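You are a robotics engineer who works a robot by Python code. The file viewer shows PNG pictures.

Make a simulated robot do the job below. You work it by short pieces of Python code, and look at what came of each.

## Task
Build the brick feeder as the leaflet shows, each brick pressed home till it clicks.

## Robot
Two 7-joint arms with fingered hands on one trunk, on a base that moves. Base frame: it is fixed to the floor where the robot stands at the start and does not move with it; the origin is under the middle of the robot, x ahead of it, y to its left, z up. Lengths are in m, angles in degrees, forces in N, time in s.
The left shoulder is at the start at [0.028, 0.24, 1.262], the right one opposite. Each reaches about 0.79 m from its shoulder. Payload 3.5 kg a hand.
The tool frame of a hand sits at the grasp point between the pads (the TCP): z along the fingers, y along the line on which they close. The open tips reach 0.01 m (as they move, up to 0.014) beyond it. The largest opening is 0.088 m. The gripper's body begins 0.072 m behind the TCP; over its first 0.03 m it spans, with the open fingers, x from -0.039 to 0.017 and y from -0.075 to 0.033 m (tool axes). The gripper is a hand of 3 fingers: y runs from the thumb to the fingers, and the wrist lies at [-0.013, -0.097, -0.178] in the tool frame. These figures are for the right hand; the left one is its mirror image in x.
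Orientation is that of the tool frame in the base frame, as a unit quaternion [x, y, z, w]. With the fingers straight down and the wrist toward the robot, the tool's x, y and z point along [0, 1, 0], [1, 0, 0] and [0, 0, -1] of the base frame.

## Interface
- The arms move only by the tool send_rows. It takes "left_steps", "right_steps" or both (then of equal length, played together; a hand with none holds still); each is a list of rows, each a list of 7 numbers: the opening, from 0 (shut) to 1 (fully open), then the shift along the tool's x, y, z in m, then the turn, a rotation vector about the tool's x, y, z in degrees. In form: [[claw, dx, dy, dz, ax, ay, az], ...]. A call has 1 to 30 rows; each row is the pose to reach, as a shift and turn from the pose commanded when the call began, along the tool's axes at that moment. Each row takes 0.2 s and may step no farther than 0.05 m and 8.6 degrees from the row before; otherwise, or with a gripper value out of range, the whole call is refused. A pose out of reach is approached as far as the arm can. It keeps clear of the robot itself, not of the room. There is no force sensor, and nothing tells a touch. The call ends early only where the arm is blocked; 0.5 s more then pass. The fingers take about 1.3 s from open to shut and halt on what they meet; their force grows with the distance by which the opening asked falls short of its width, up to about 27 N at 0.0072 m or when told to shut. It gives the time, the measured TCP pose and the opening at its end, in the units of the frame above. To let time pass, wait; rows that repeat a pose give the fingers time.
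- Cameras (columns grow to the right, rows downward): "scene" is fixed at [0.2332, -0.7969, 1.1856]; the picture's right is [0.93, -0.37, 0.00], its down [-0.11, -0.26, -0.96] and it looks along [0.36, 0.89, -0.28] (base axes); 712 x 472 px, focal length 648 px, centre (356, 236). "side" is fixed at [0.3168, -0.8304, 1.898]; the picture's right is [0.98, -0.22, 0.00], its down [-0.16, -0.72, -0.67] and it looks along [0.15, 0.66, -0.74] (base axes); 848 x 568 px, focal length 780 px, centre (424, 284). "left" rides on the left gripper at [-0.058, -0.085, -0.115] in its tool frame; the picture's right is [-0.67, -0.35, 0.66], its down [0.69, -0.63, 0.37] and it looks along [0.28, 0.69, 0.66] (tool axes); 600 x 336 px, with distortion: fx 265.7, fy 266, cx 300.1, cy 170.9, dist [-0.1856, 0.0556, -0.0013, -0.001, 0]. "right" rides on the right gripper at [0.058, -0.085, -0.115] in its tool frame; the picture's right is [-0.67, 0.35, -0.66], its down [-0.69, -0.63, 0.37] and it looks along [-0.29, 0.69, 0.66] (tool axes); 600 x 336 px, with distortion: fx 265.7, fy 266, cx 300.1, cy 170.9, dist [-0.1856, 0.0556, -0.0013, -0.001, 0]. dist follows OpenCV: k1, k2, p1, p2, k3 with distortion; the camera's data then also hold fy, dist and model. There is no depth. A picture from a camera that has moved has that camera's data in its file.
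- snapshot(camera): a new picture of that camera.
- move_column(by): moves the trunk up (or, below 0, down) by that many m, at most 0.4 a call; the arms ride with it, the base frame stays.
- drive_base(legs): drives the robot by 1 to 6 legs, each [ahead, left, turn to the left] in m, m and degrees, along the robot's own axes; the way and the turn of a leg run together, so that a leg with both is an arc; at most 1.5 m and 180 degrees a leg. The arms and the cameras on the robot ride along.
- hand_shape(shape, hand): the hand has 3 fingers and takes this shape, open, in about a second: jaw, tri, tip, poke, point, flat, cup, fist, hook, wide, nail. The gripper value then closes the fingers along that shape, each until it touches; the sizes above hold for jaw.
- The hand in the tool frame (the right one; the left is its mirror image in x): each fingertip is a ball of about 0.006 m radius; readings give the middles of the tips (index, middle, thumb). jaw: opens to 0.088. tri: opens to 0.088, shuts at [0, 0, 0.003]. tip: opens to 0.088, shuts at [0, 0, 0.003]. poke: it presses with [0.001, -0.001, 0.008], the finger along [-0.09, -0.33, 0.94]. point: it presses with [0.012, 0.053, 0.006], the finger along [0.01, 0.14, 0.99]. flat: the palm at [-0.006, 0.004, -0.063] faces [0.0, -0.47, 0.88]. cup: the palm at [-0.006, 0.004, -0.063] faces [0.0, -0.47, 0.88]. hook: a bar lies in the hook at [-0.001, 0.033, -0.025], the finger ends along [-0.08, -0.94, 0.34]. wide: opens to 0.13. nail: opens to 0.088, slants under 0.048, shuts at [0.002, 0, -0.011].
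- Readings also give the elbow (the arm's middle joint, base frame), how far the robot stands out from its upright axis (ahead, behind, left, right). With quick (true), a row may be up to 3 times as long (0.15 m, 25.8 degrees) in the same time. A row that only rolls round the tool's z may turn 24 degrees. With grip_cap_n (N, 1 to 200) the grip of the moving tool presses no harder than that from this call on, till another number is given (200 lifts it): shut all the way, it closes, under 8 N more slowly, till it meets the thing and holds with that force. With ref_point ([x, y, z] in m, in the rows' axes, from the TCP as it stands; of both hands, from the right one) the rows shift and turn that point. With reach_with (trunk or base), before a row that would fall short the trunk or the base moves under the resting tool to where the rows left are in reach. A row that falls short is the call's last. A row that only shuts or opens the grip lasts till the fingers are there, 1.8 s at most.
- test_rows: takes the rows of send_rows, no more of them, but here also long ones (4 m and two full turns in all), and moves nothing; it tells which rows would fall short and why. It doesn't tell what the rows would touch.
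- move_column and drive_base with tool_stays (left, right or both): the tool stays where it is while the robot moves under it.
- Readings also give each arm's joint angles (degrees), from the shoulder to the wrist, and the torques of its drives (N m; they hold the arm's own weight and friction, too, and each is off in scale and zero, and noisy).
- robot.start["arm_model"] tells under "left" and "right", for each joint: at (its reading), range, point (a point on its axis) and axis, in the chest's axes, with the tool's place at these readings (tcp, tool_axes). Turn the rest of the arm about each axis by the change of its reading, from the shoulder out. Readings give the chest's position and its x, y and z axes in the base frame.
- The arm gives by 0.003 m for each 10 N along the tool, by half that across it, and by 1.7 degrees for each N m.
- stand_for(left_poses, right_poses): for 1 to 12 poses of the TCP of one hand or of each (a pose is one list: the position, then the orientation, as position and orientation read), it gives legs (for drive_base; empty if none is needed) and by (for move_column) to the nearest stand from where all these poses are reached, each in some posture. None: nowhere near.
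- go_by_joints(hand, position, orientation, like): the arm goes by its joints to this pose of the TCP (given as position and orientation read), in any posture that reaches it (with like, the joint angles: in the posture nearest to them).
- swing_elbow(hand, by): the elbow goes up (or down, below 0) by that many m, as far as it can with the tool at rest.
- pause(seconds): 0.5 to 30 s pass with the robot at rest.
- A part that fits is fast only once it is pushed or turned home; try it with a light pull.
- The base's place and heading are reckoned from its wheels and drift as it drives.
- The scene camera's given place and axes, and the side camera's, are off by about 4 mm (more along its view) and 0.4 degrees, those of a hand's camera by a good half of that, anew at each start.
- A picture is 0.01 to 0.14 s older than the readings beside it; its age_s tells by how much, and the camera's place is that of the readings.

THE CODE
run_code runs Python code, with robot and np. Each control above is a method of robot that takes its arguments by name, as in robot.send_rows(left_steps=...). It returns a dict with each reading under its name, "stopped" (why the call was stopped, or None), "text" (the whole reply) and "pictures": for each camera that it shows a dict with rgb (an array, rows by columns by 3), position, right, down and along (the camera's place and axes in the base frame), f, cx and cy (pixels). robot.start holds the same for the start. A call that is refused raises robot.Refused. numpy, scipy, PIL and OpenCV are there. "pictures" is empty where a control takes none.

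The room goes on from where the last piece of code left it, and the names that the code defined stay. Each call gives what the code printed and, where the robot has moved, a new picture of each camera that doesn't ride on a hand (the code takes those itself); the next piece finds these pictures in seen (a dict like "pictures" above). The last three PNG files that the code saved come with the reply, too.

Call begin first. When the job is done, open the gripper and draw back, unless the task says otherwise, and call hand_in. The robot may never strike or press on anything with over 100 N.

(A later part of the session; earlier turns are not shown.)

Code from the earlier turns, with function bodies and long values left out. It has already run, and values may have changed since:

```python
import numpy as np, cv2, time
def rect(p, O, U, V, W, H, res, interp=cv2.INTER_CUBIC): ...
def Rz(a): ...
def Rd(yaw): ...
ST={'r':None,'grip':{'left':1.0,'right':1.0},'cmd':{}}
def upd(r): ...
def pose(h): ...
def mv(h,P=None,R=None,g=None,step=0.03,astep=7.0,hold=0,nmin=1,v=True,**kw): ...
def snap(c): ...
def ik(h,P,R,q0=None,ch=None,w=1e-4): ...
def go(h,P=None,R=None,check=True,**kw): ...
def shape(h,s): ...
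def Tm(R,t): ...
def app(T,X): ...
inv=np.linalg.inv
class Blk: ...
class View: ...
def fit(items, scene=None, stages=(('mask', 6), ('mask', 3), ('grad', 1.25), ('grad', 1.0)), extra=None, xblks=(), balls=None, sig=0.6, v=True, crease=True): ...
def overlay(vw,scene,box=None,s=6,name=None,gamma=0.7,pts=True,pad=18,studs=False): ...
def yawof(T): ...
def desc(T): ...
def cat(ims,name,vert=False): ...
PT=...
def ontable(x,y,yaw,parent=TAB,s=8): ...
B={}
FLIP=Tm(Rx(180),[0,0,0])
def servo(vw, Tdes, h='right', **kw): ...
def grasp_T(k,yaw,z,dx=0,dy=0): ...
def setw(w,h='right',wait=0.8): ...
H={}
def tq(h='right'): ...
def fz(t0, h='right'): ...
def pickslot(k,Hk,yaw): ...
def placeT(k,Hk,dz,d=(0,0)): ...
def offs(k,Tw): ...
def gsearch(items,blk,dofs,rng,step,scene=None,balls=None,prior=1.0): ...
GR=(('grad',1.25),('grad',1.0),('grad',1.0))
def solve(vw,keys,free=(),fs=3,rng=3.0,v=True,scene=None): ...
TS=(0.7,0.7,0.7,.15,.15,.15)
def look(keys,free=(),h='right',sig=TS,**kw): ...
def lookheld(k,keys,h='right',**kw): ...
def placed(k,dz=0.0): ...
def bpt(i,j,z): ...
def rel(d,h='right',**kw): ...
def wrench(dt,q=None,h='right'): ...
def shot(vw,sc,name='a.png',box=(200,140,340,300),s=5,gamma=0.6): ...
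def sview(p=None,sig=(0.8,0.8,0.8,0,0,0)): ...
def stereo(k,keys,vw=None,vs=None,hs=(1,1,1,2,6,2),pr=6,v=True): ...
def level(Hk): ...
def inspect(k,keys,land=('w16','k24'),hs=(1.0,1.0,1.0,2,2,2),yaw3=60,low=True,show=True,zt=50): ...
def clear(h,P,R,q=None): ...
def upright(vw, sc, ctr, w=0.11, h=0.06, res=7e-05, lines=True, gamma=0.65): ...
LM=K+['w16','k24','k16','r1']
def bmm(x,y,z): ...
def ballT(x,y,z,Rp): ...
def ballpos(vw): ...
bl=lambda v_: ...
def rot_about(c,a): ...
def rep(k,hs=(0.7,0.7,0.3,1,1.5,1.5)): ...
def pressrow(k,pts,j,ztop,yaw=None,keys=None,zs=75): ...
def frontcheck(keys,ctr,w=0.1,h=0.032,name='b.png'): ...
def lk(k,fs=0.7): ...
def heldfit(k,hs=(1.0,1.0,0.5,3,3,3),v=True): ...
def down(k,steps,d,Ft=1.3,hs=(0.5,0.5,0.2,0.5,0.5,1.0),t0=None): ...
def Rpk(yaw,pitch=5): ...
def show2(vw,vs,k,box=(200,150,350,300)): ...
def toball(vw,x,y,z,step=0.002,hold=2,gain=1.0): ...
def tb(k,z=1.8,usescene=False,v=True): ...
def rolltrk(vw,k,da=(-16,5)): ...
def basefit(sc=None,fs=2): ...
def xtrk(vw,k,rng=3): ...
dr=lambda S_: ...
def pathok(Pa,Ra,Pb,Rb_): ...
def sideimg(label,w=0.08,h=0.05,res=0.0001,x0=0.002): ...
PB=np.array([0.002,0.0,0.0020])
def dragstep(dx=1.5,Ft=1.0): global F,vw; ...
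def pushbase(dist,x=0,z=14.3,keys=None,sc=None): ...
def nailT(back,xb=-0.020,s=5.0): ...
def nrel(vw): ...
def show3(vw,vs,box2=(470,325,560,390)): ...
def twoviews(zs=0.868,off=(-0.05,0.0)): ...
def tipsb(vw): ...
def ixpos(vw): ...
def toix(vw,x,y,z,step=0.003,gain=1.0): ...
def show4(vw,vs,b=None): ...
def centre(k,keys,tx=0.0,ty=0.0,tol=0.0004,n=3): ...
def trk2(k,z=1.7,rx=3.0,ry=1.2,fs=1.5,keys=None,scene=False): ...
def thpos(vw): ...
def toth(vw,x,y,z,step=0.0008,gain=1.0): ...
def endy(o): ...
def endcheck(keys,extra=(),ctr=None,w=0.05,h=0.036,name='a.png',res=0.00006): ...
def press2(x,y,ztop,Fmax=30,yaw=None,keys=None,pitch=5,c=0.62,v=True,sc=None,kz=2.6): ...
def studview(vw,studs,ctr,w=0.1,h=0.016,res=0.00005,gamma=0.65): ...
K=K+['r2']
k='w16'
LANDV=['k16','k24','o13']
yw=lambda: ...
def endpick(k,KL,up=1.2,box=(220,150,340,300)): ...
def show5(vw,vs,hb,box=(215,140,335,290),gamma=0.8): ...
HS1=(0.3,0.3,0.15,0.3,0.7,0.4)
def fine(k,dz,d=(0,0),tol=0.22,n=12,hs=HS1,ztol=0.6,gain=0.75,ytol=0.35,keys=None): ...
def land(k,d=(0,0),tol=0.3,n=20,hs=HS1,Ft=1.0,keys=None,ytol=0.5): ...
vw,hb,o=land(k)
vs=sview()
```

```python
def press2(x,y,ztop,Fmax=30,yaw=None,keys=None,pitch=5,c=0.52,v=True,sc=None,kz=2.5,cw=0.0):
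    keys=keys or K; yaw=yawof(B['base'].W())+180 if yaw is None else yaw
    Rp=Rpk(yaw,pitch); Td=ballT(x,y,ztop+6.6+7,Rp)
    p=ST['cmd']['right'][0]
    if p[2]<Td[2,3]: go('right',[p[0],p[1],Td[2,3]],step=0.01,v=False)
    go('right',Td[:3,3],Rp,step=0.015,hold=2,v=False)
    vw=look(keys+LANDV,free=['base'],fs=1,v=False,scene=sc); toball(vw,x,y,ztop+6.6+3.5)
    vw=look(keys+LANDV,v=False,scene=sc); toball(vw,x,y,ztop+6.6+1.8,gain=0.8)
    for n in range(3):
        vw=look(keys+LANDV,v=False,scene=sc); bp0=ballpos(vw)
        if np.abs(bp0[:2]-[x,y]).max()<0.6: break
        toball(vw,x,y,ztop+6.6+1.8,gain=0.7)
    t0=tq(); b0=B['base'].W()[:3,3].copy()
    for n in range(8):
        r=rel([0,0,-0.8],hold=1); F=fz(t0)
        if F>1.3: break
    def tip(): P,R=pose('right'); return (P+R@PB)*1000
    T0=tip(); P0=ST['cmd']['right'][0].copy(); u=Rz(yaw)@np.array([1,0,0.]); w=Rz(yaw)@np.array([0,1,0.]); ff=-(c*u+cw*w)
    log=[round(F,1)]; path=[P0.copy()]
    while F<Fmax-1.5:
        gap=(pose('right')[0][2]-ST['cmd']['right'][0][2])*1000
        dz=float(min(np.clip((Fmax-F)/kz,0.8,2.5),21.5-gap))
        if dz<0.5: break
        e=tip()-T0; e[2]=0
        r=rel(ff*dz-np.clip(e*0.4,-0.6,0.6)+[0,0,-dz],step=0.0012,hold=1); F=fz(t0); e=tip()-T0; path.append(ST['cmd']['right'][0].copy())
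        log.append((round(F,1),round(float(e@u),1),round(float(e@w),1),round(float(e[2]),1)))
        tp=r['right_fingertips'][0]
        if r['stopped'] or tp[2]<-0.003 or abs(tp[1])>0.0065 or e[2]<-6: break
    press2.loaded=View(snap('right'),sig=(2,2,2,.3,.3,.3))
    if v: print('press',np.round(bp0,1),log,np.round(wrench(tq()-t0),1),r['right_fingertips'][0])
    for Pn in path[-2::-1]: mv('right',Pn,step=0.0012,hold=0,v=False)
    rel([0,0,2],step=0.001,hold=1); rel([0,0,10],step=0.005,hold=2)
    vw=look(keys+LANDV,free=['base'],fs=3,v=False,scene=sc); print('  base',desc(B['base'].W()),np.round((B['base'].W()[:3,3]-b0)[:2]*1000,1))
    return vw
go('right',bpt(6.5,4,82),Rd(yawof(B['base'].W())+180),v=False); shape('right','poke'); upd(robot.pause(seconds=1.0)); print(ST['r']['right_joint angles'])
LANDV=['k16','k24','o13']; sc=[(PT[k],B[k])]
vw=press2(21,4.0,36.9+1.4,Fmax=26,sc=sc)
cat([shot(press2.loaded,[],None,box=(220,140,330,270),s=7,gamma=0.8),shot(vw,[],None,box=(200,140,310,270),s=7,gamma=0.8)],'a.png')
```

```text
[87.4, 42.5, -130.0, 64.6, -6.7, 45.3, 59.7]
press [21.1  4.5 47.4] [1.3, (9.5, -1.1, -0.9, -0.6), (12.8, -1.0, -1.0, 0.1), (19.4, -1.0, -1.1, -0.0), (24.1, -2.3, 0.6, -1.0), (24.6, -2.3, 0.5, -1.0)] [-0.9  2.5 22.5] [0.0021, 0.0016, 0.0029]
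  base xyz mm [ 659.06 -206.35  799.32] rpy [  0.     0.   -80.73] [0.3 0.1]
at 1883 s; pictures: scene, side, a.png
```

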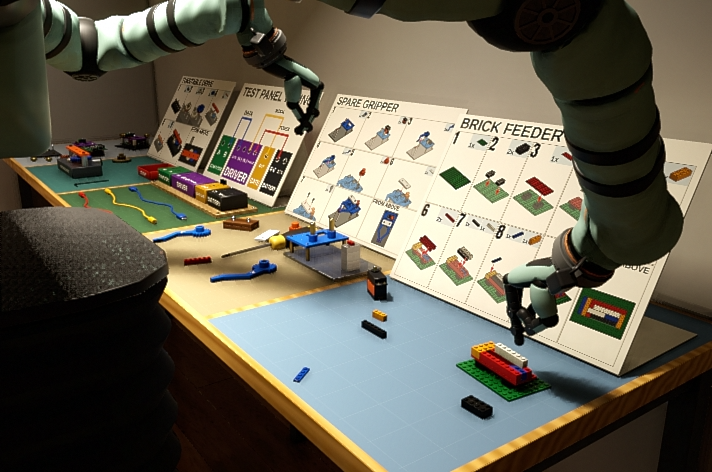

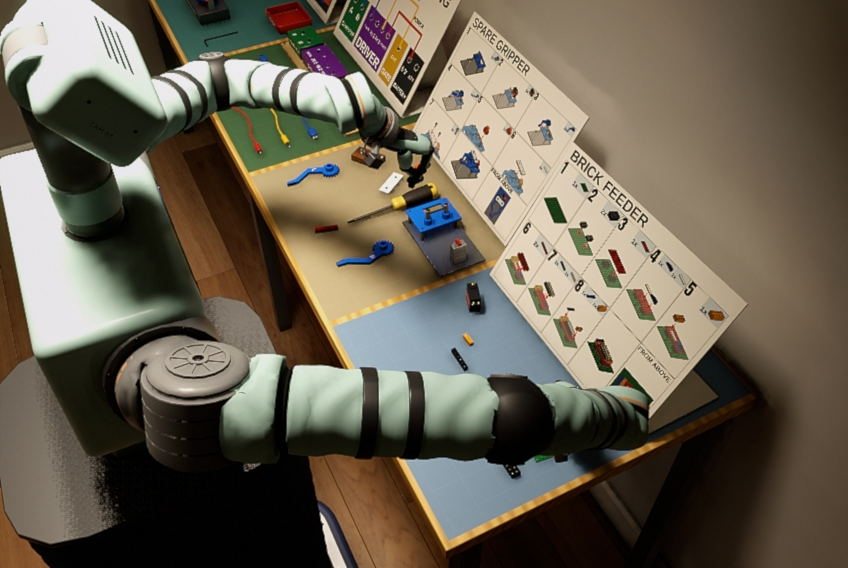

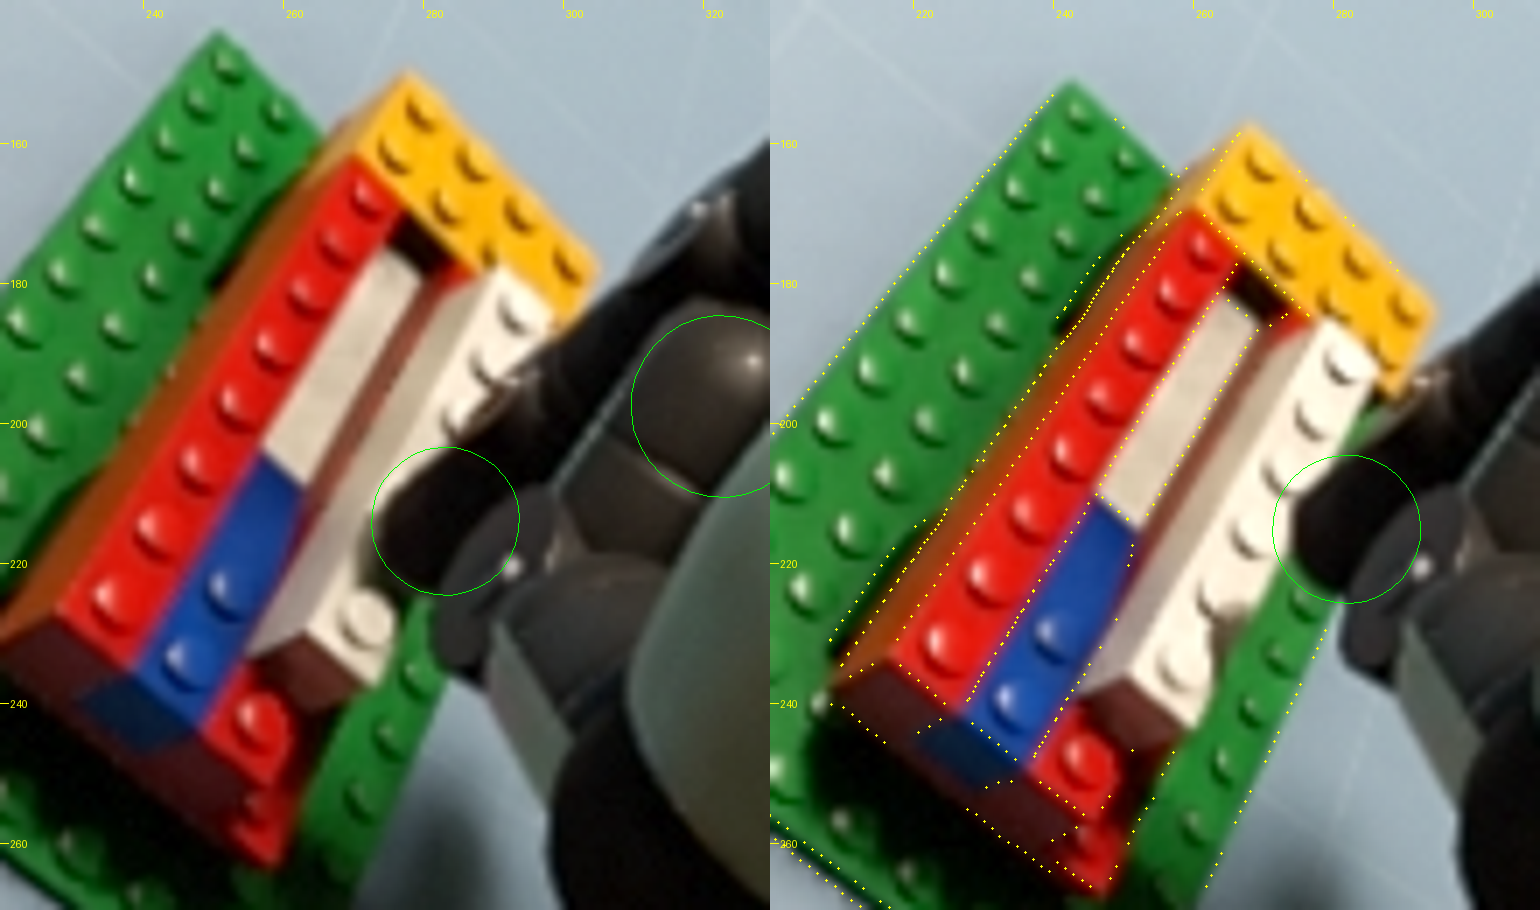

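```python
placed(k,0.6); sc=[(PT[k],B[k])]
vw=press2(-2.5,4.0,36.9+1.0,Fmax=32,sc=sc)
placed(k,0.0); sc=[(PT[k],B[k])]
vw=press2(20,4.0,36.9+0.2,Fmax=34,sc=sc)
b=inspect(k,K,land=('k16','k24'),hs=(0.5,0.5,0.7,2,0.7,0.7),low=True,yaw3=75,zt=58,show=False)
v3=inspect.views[2]; sc=[(PT[j],B[j]) for j in K+[k]]
cat([upright(v3,sc,bmm(0,0,27),w=0.1,h=0.032,res=0.00006,gamma=0.8),upright(v3,sc,bmm(0,0,27),w=0.1,h=0.032,res=0.00006,lines=False,gamma=0.8)],'b.png',vert=True)
```

```text
press [-2.   3.9 46.5] [3.1, (7.1, 0.6, 0.1, -0.8), (13.7, -0.2, -1.6, -0.1), (20.3, -0.7, -0.5, -0.8), (24.4, -2.9, -1.1, -1.4), (28.1, -4.7, 0.4, -1.3), (32.5, -4.5, 0.4, -1.4)] [ 0.2  1.2 31.5] [0.0011, 0.0023, 0.0029]
  base xyz mm [ 658.99 -205.07  799.32] rpy [  0.     0.   -80.76] [0.1 1.4]
press [20.3  4.1 45.4] [1.3, (6.2, -1.1, -0.2, -2.8), (12.1, -1.3, -0.1, -1.4), (13.9, -1.9, 0.0, -3.6), (18.0, -1.8, 0.8, -5.1)] [-1.   3.3 15.2] [0.0038, -0.0104, -0.0017]
  base xyz mm [ 659.07 -204.28  799.32] rpy [  0.    0.  -80.3] [-0.   0.5]
w16 offs [-0.02  0.03  0.27  2.09 -0.14  0.  ] sd [0.08 0.07 0.07 0.45 0.23 0.19]
base xyz mm [ 660.14 -206.51  799.32] rpy [  0.     0.   -80.17]
at 1935 s; pictures: scene, side, b.png
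```

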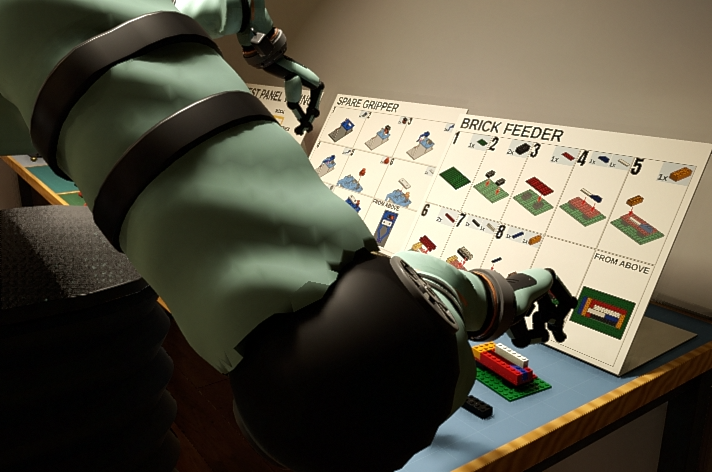

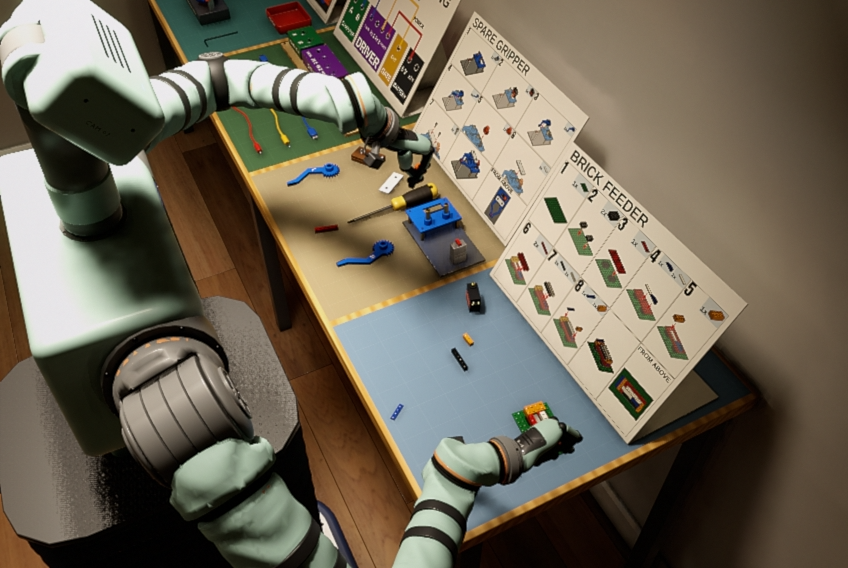

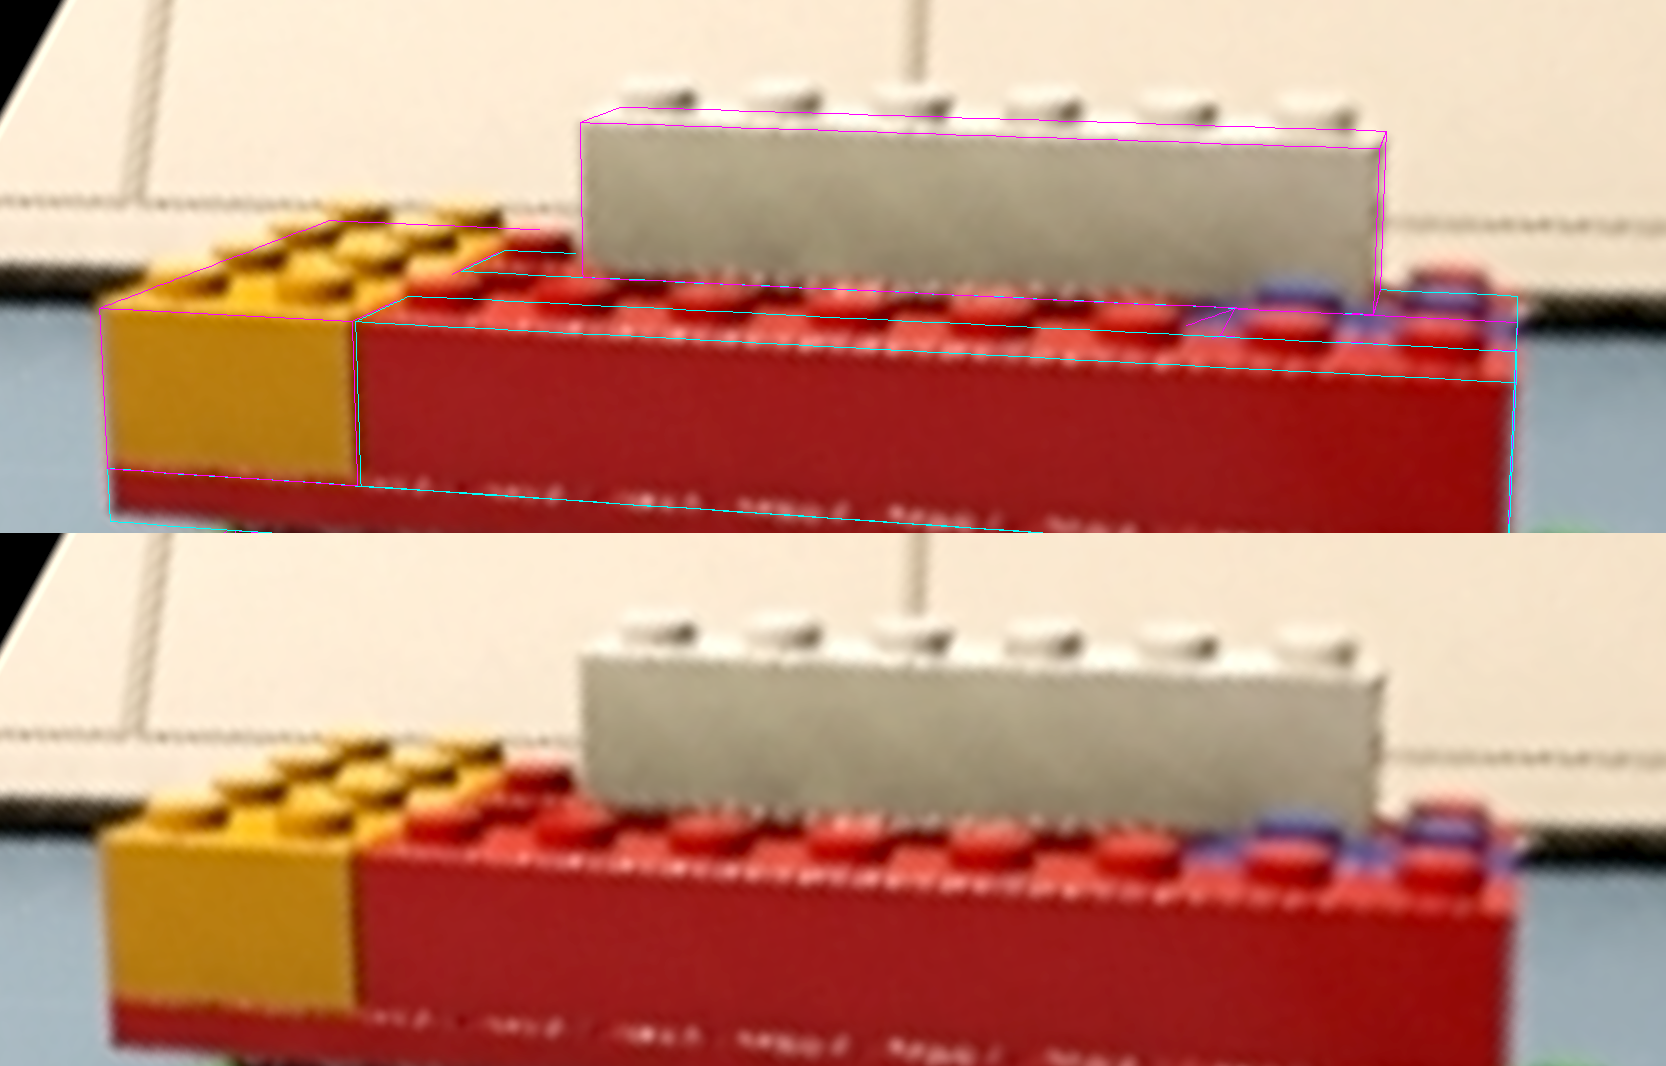

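```python
K=K+['w16']; placed('w16',0.0)
k='k16'; LAND=['k24','o13']; LANDV=['k24','o13','bp']
if 'k16' in LM: LM.remove('k16')
p=ST['cmd']['right'][0]; go('right',[p[0]-0.03,p[1],0.91],v=False)
Tg=grasp_T(k,yw(),0.075); print(desc(Tg))
go('right',[0.58,-0.14,0.91],Rd(50),v=False); print(ST['r']['right_joint angles'],ST['r']['right_elbow'])
q,e=ik('right',Tg[:3,3]-[0,0,0.065],Tg[:3,:3]); print(np.round(q),e,clear('right',Tg[:3,3]-[0,0,0.065],Tg[:3,:3],q))
go('right',Tg[:3,3]+[0,0,0.02],Tg[:3,:3],v=False); print(ST['r']['right_joint angles'],ST['r']['right_elbow']); shape('right','tip'); upd(robot.pause(seconds=0.8)); setw(0.055)
KL=['o13',k]
go('right',Tg[:3,3]-[0,0,0.04],Tg[:3,:3],step=0.012,hold=2,v=False); vw=look(KL,free=[k],fs=1.5); print(ST['r']['right_joint angles'])
servo(vw,grasp_T(k,yw(),0.020),step=0.005,hold=2,v=False); vw=look(KL,free=[k],fs=0.7,v=False); print(desc(inv(vw.tool.W())@B[k].W()@FLIP))
shot(vw,[(PT[j],B[j]) for j in KL],'a.png',box=(200,110,380,300),s=5,gamma=0.6)
```

```text
xyz mm [560.05 -42.51 874.32] rpy [-180.      0.   -163.57]
[50.5, 48.6, -66.1, 106.9, 56.4, -61.7, 57.3] [0.4554, -0.5018, 1.1388]
[ 47.  15. -50.  57.  96. -68. -44.] 3.312564934956913e-07 [-0.0047  0.1264  0.0792]
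[62.0, 30.6, -70.7, 75.7, 110.3, -58.1, -31.3] [0.485, -0.3913, 1.1417]
grip right 0.0566 [[0.0006, 0.0337, 0.0044], [-0.0083, -0.0023, -0.0399], [-0.0002, -0.0336, 0.0015]] None
0.057 [[0.0006, 0.0337, 0.0044], [-0.0078, -0.0031, -0.0388], [0.0007, -0.0343, 0.0017]]
ri806/o13 n=13 mad=0.11 mean=+0.11; ri806/k16 n=118 mad=0.12 mean=+0.12
tool xyz mm [559.43 -45.73 834.21] rpy [ 179.89   -0.27 -163.68] corr [-0.57 -1.13 -0.69 -0.05  0.05 -0.  ]
k16 world xyz mm [559.8  -42.29 799.32] rpy [  0.     0.   -73.68] | in tool xyz mm [-1.49  3.12 34.89] rpy [  0.27   0.11 -89.99]
[57.8, 24.7, -71.5, 64.7, 110.7, -54.7, -41.7]
xyz mm [ 0.19 -0.84 20.06] rpy [ -0.04  -0.46 -90.07]
at 1947 s; pictures: scene, side, a.png
```

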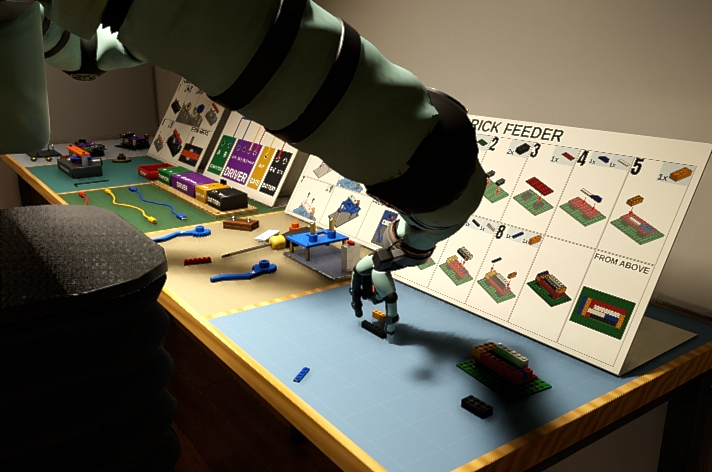

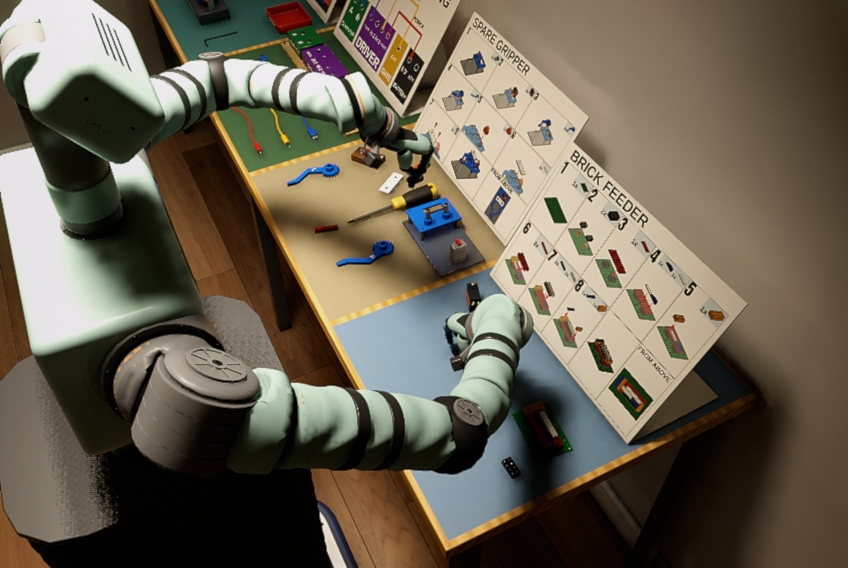

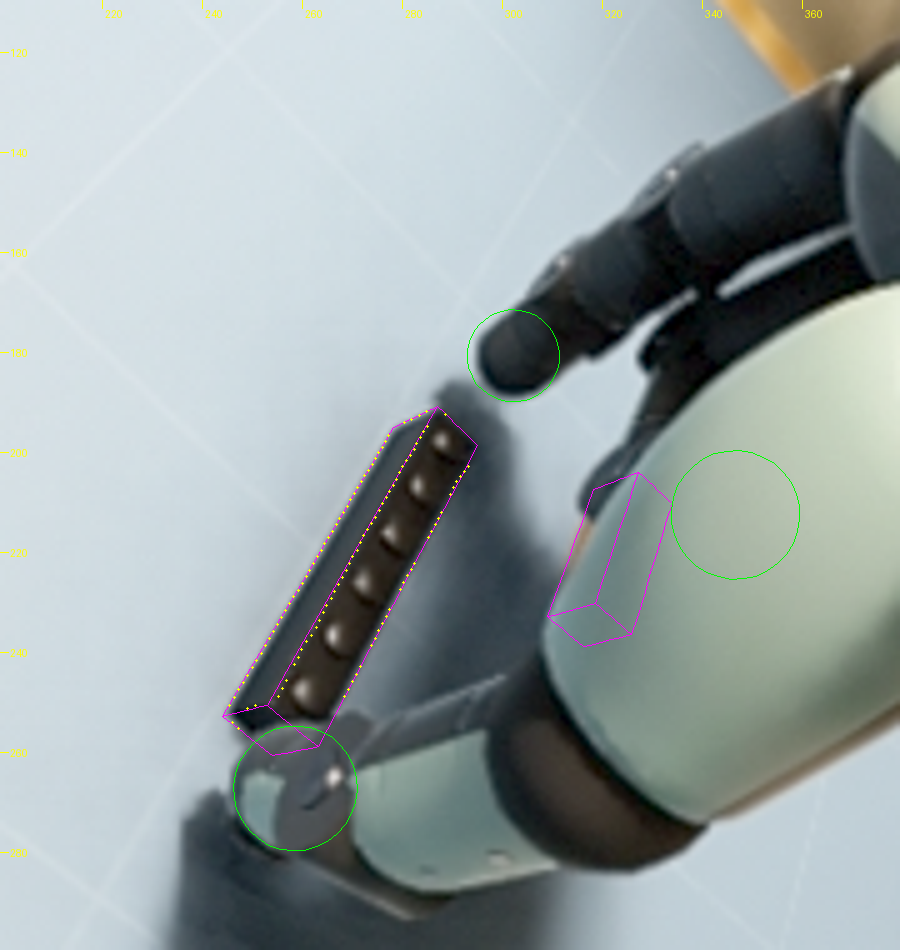

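```python
KL=[k]; hb=endpick(k,KL)
```

```text
in tool xyz mm [-0.03 -0.02 11.84] rpy [ -0.35   0.07 -90.05]
touch [(810.1, 0.1), (810.2, -0.1), (810.2, -0.0), (809.9, 1.6)]
in tool xyz mm [ 0.32 -0.04 11.24] rpy [ -0.34   0.07 -90.01]
grip right 0.0454 [[-0.0004, 0.0278, 0.0038], [-0.0085, -0.0031, -0.0423], [-0.0001, -0.0294, 0.0028]] None
0.0448 [[-0.0001, 0.0285, 0.0036], [0.0003, -0.028, 0.0035]]
xyz mm [ 0.25  0.29 11.02] rpy [ -0.34   0.06 -89.86]
held xyz mm [ 0.23  0.29 11.12] rpy [  0.12   0.08 -89.8 ] 0.0448
at 1957 s; pictures: scene, side, a.png
```

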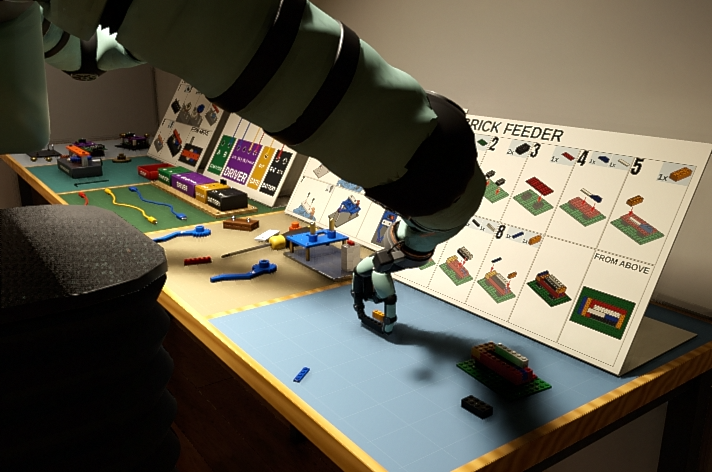

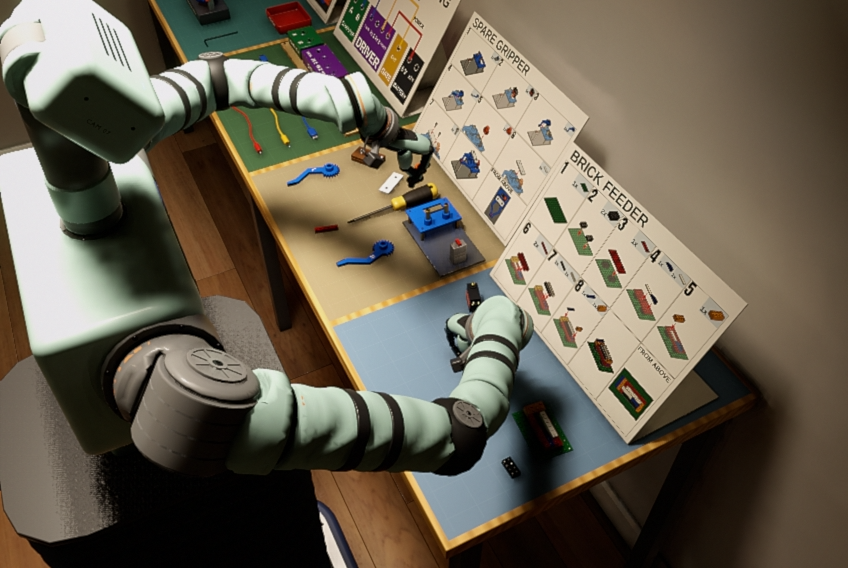

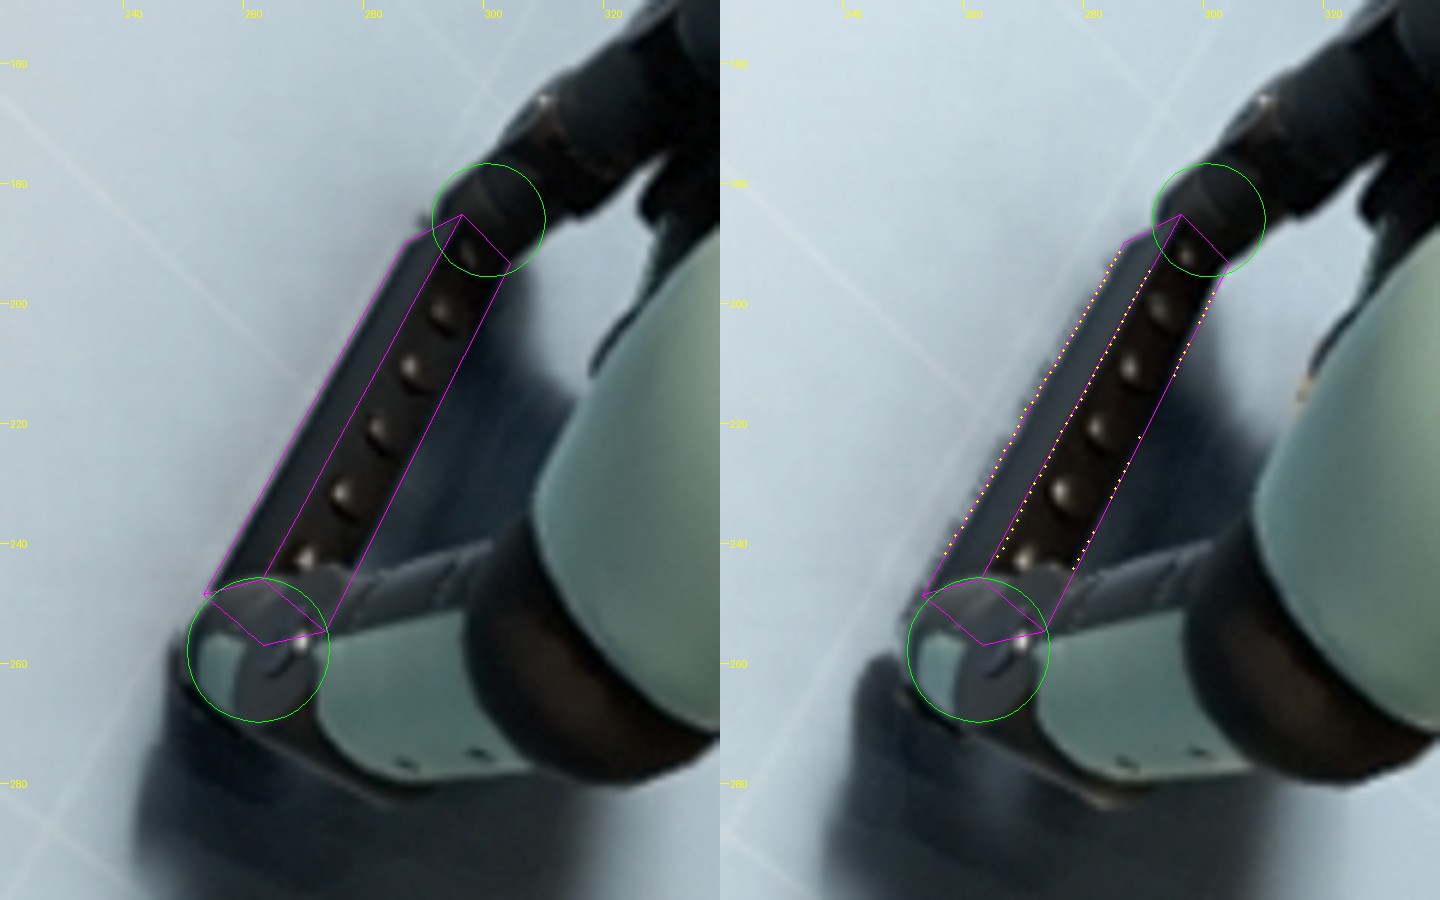

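```python
def glints(vw,Tw,n=6,z=0.0110):
    # places of the stud highlights in the brick's own frame, from each stud's middle
    q=vw.pic(); res=0.0001; O=app(Tw,np.array([-n*0.004,-0.004,z])); im=rect(q,O,Tw[:3,0],Tw[:3,1],n*80,80,res).astype(float).mean(2); out=[]
    for s in range(n):
        w=im[10:70,s*80+5:s*80+75]; m=np.clip(w-(np.median(w)+0.5*(w.max()-np.median(w))),0,None); yy,xx=np.mgrid[10:70,5:75]
        out.append(((m*xx).sum()/m.sum()/10-4,(m*yy).sum()/m.sum()/10-4,w.max()-np.median(w)))
    return np.array(out)
bb=ontable(0,0,0); bb=Blk(B[k].T(),(1.5,1.5,0,0,0,1),parent=B[k].parent); vw.tool.sig[:]=0
gsearch([(vw,PT[k],bb)],bb,[0,1],[2,2],[.2,.2]); fit([(vw,PT[k],bb)],stages=GR); G0=glints(vw,bb.W()); print(np.round(G0,2).T)
v2,hb=heldfit(k,hs=(0.7,0.7,0.5,1,4,1)); G1=glints(v2,hb.W()); print(np.round(G1,2).T); dxg=np.median((G1-G0)[1:5,0]); print('along',dxg)
H[k]=hb.T()@Tm(np.eye(3),[dxg*1e-3,0,0]); print(desc(H[k]@FLIP))
print(pickslot(k,H[k],100))
Tp=placeT(k,level(H[k]),9); print(desc(Tp))
P,R=ST['cmd']['right']; go('right',[P[0],P[1],Tp[2,3]+0.008],step=0.008,v=False)
go('right',Tp[:3,3]+[-0.012,0,0.008],Tp[:3,:3],step=0.015,v=False); go('right',Tp[:3,3],Tp[:3,:3],step=0.004,hold=2,v=False)
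print(ST['r']['right_joint angles'],ST['r']['right_grip_width'])
vw=View(snap('right'),sig=TS); solve(vw,K+LANDV,free=['base'],fs=1,v=False,scene=[(PT[k],Blk(H[k],parent=vw.tool))]); print(desc(B['base'].W()))
vw,vs,hb=stereo(k,K,hs=(0.5,0.5,0.5,1,3,1),pr=0,v=False); print(np.round(offs(k,hb.W()),2),desc(hb.T()@FLIP),np.round(hb.sd,2)); print(np.round(glints(vw,hb.W()),2).T)
show5(vw,vs,hb,gamma=0.6)
```

```text
ri807/k16 n=118 mad=0.10 mean=+0.09
[[  1.12   1.     1.16   0.96   0.87   0.63]
 [ -1.66  -1.55  -1.82  -1.75  -1.74  -1.81]
 [100.33 110.67 112.   101.33 155.33 116.33]]
held xyz mm [ 0.25  0.35 11.09] rpy [  0.06   0.06 -89.84] 0.0448
[[  0.47  -0.03   0.92   0.9    0.73   0.73]
 [  2.84  -0.17  -1.48  -1.73  -1.95  -1.84]
 [100.    47.67  82.33  81.67 120.67 103.  ]]
along -0.19107678373710568
xyz mm [ 0.25  0.54 11.09] rpy [  0.06   0.06 -89.84]
0
xyz mm [ 650.02 -216.94  845.01] rpy [-180.      0.   -170.01]
[50.4, 42.8, -60.4, 62.4, 124.6, -65.7, -57.1] 0.0449
xyz mm [ 659.89 -206.58  799.32] rpy [  0.     0.   -80.25]
[ 3.55 -0.41  7.67  0.2  -0.38  0.4 ] xyz mm [-0.19  0.5  11.13] rpy [  0.35   0.54 -90.16] [0.18 0.44 0.36 0.81 0.9  0.44]
[[  0.05   0.87   0.89   0.67   0.64   0.31]
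 [  2.82  -1.75  -1.77  -1.63  -1.87  -1.72]
 [106.67  60.    77.   115.33 132.33  85.  ]]
at 1963 s; pictures: scene, side, a.png
```

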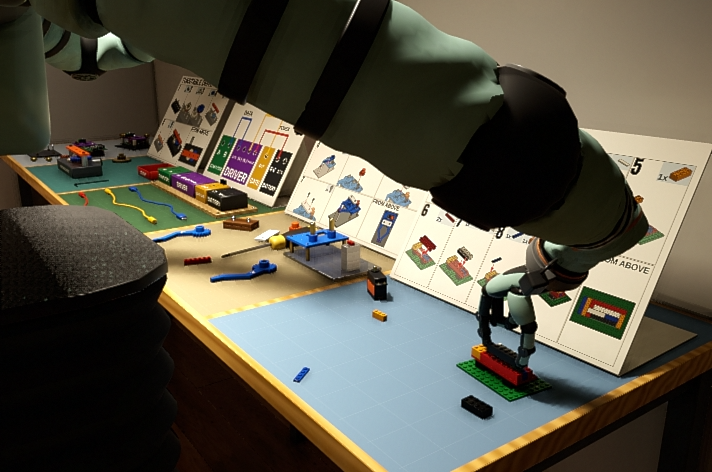

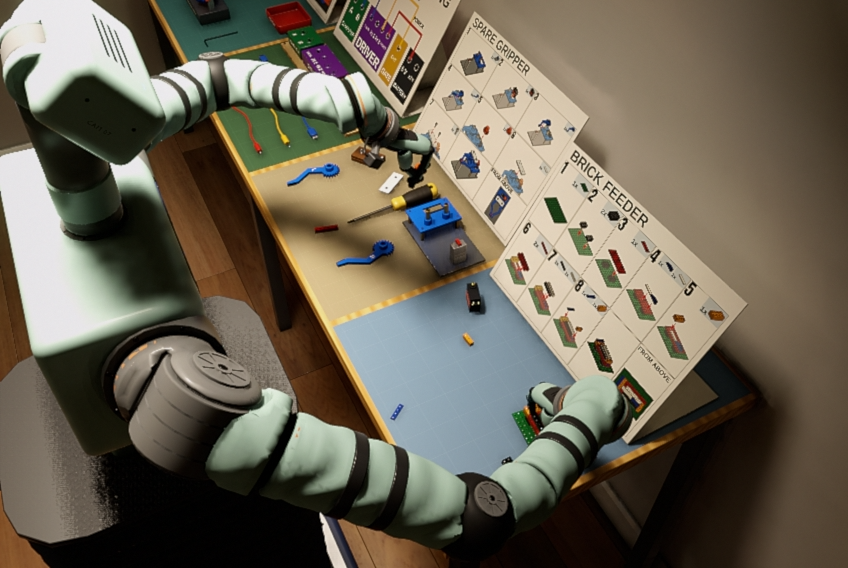

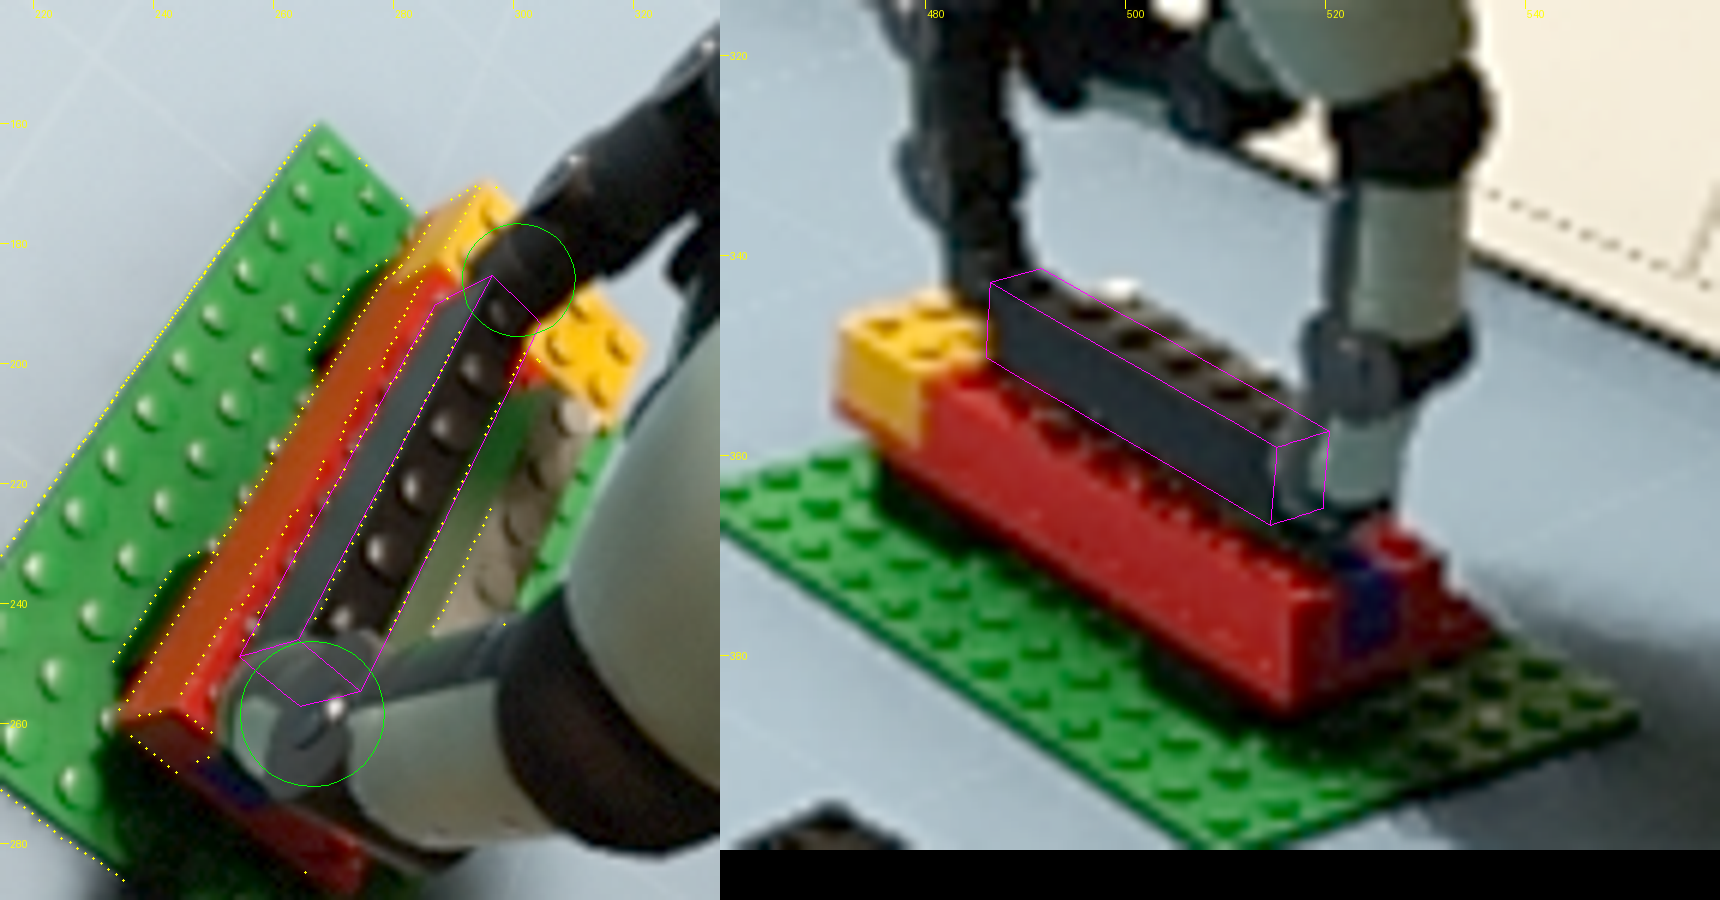

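```python
H[k]=hb.T()@Tm(np.eye(3),[-0.0001,0,0]); HS1=(0.3,0.15,0.15,0.3,0.7,0.4)
servo(vw,placeT(k,level(H[k]),4.5),step=0.002,hold=2,v=False)
vw,hb,o=fine(k,3.4,tol=0.35,ztol=0.7,hs=HS1)
vw,vs,hb=stereo(k,K,hs=(0.4,0.4,0.3,0.5,1,0.5),pr=0,v=False); print('stereo',np.round(offs(k,hb.W()),2),np.round(hb.x,2)); i1=overlay(vs,[(PT[k],hb)],box=(460,325,550,395),s=10,pts=False,gamma=0.6)
vw,hb,o=land(k,hs=HS1)
vs=sview(); cat([shot(vw,[(PT[k],hb)],None,box=(225,160,335,285),s=6),overlay(vs,[(PT[k],hb)],box=(460,325,550,395),s=10,pts=False,gamma=0.6)],'a.png')
```

```text
fine [-0.36  0.24  5.65  0.35 -0.42 -0.1 ]
 fine [-0.02  0.03  4.95  0.12 -0.51  0.02]
 fine [-0.1  -0.05  3.53  0.24 -0.46 -0.05]
stereo [-0.13 -0.06  3.53  0.19 -0.51  0.  ] [-0.14  0.03 -0.04  0.07  0.07 -0.15]
 land [-0.27  0.08  3.67  0.26 -0.46 -0.04] F 0.1 hand [-0.18  0.01 -0.03  0.02  0.   -0.1 ] corr [-0.1  0.  -0.7]
 land [ 0.03 -0.68  2.84 -0.18 -0.36 -0.56] F 0.3 hand [ 0.37 -0.01  0.04 -0.09  0.43  0.42] corr [-0.1  0.1 -0.8]
 land [-0.63 -0.07  2.13 -0.04 -0.28 -0.86] F 0.1 hand [ 0.08  0.    0.   -0.17  0.29  0.72] corr [ 1.1 -0.4 -0.1]
 land [-0.27 -0.08  2.52  0.67 -0.62 -0.13] F 0.4 hand [-0.03 -0.   -0.   -0.11  0.04  0.45] corr [ 1.  -0.3 -0.1]
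 land [ 0.06 -0.47  1.79  0.21 -0.63 -0.17] F 0.0 hand [ 0.15  0.    0.01 -0.1   0.46  0.49] corr [-0.9 -0.7 -0.9]
 land [ 0.06 -0.46  1.92  0.12 -0.73  0.36] F 0.3 hand [ 0.15  0.01  0.01  0.    0.54 -0.03] corr [-0.9 -0.7 -0.8]
 land [-0.3   0.45  0.65  0.24 -0.58 -0.12] F 1.5 hand [-0.1   0.   -0.02 -0.03  0.42  0.1 ] corr [-0.8  0.4 -0.2]
 land [-0.09  0.87  1.36  0.1  -0.76  0.27] F 0.2 hand [ 0.07  0.01 -0.01  0.02  0.49 -0.12] corr [0.5 0.5 0.7]
 land [-0.31  0.62  0.9   0.39 -0.55 -0.27] F -0.0 hand [ 0.03  0.   -0.   -0.05  0.28  0.2 ] corr [0.1 0.6 0.2]
 land [-0.17  0.29  1.02  0.53 -0.6   0.08] F 0.3 hand [-0.07 -0.   -0.01  0.01  0.17 -0.04] corr [ 0.2  0.1 -1.1]
 land [-0.07  0.39  0.66  0.65 -0.54 -0.11] F 1.3 hand [-0.32  0.   -0.04 -0.03  0.06  0.11] corr [ 0.3  0.4 -1.1]
 land [-0.19  0.39  0.69  0.63 -0.54  0.01] F 0.2 hand [-0.12  0.   -0.02 -0.02  0.13  0.09] corr [2.6 1.  0.4]
 land [-0.16  0.34  0.85  0.46 -0.64  0.06] F 0.2 hand [-0.03  0.   -0.01 -0.    0.29  0.  ] corr [2.6 1.1 0.5]
 land [-0.12  0.46  0.39  0.62 -0.54 -0.02] F 1.2 hand [-0.28  0.   -0.03 -0.02  0.13  0.11] corr [2.6 1.2 0.4]
 land [-0.14  0.28  0.91  0.58 -0.5  -0.12] F 0.1 hand [-0.08  0.   -0.01 -0.04  0.16  0.18] corr [2.2 1.4 0.4]
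 land [-0.24  0.48  0.47  0.33 -0.53  0.02] F 0.4 hand [-0.01  0.   -0.01 -0.03  0.42  0.1 ] corr [2.4 1.2 0.4]
 land [-0.21  0.53  0.35  0.49 -0.53 -0.02] F 2.4 hand [-0.26  0.   -0.03 -0.03  0.26  0.13] corr [2.5 1.2 0.5]
 land [-0.21  0.53  0.22  0.65 -0.53 -0.03] F 2.8 hand [-0.42  0.   -0.05 -0.04  0.1   0.15] corr [2.4 1.3 0.4]
 land [-0.11  0.32  1.08  0.68 -0.66  0.03] F 0.2 hand [-0.2   0.   -0.02 -0.03  0.08  0.15] corr [ 1.8  1.6 -0.4]
 land [ 0.05  0.23  0.95  1.02 -0.56 -0.07] F 1.2 hand [-0.62  0.   -0.06 -0.07 -0.23  0.28] corr [ 2.6  2.4 -0.5]
at 1980 s; pictures: scene, side, a.png
```

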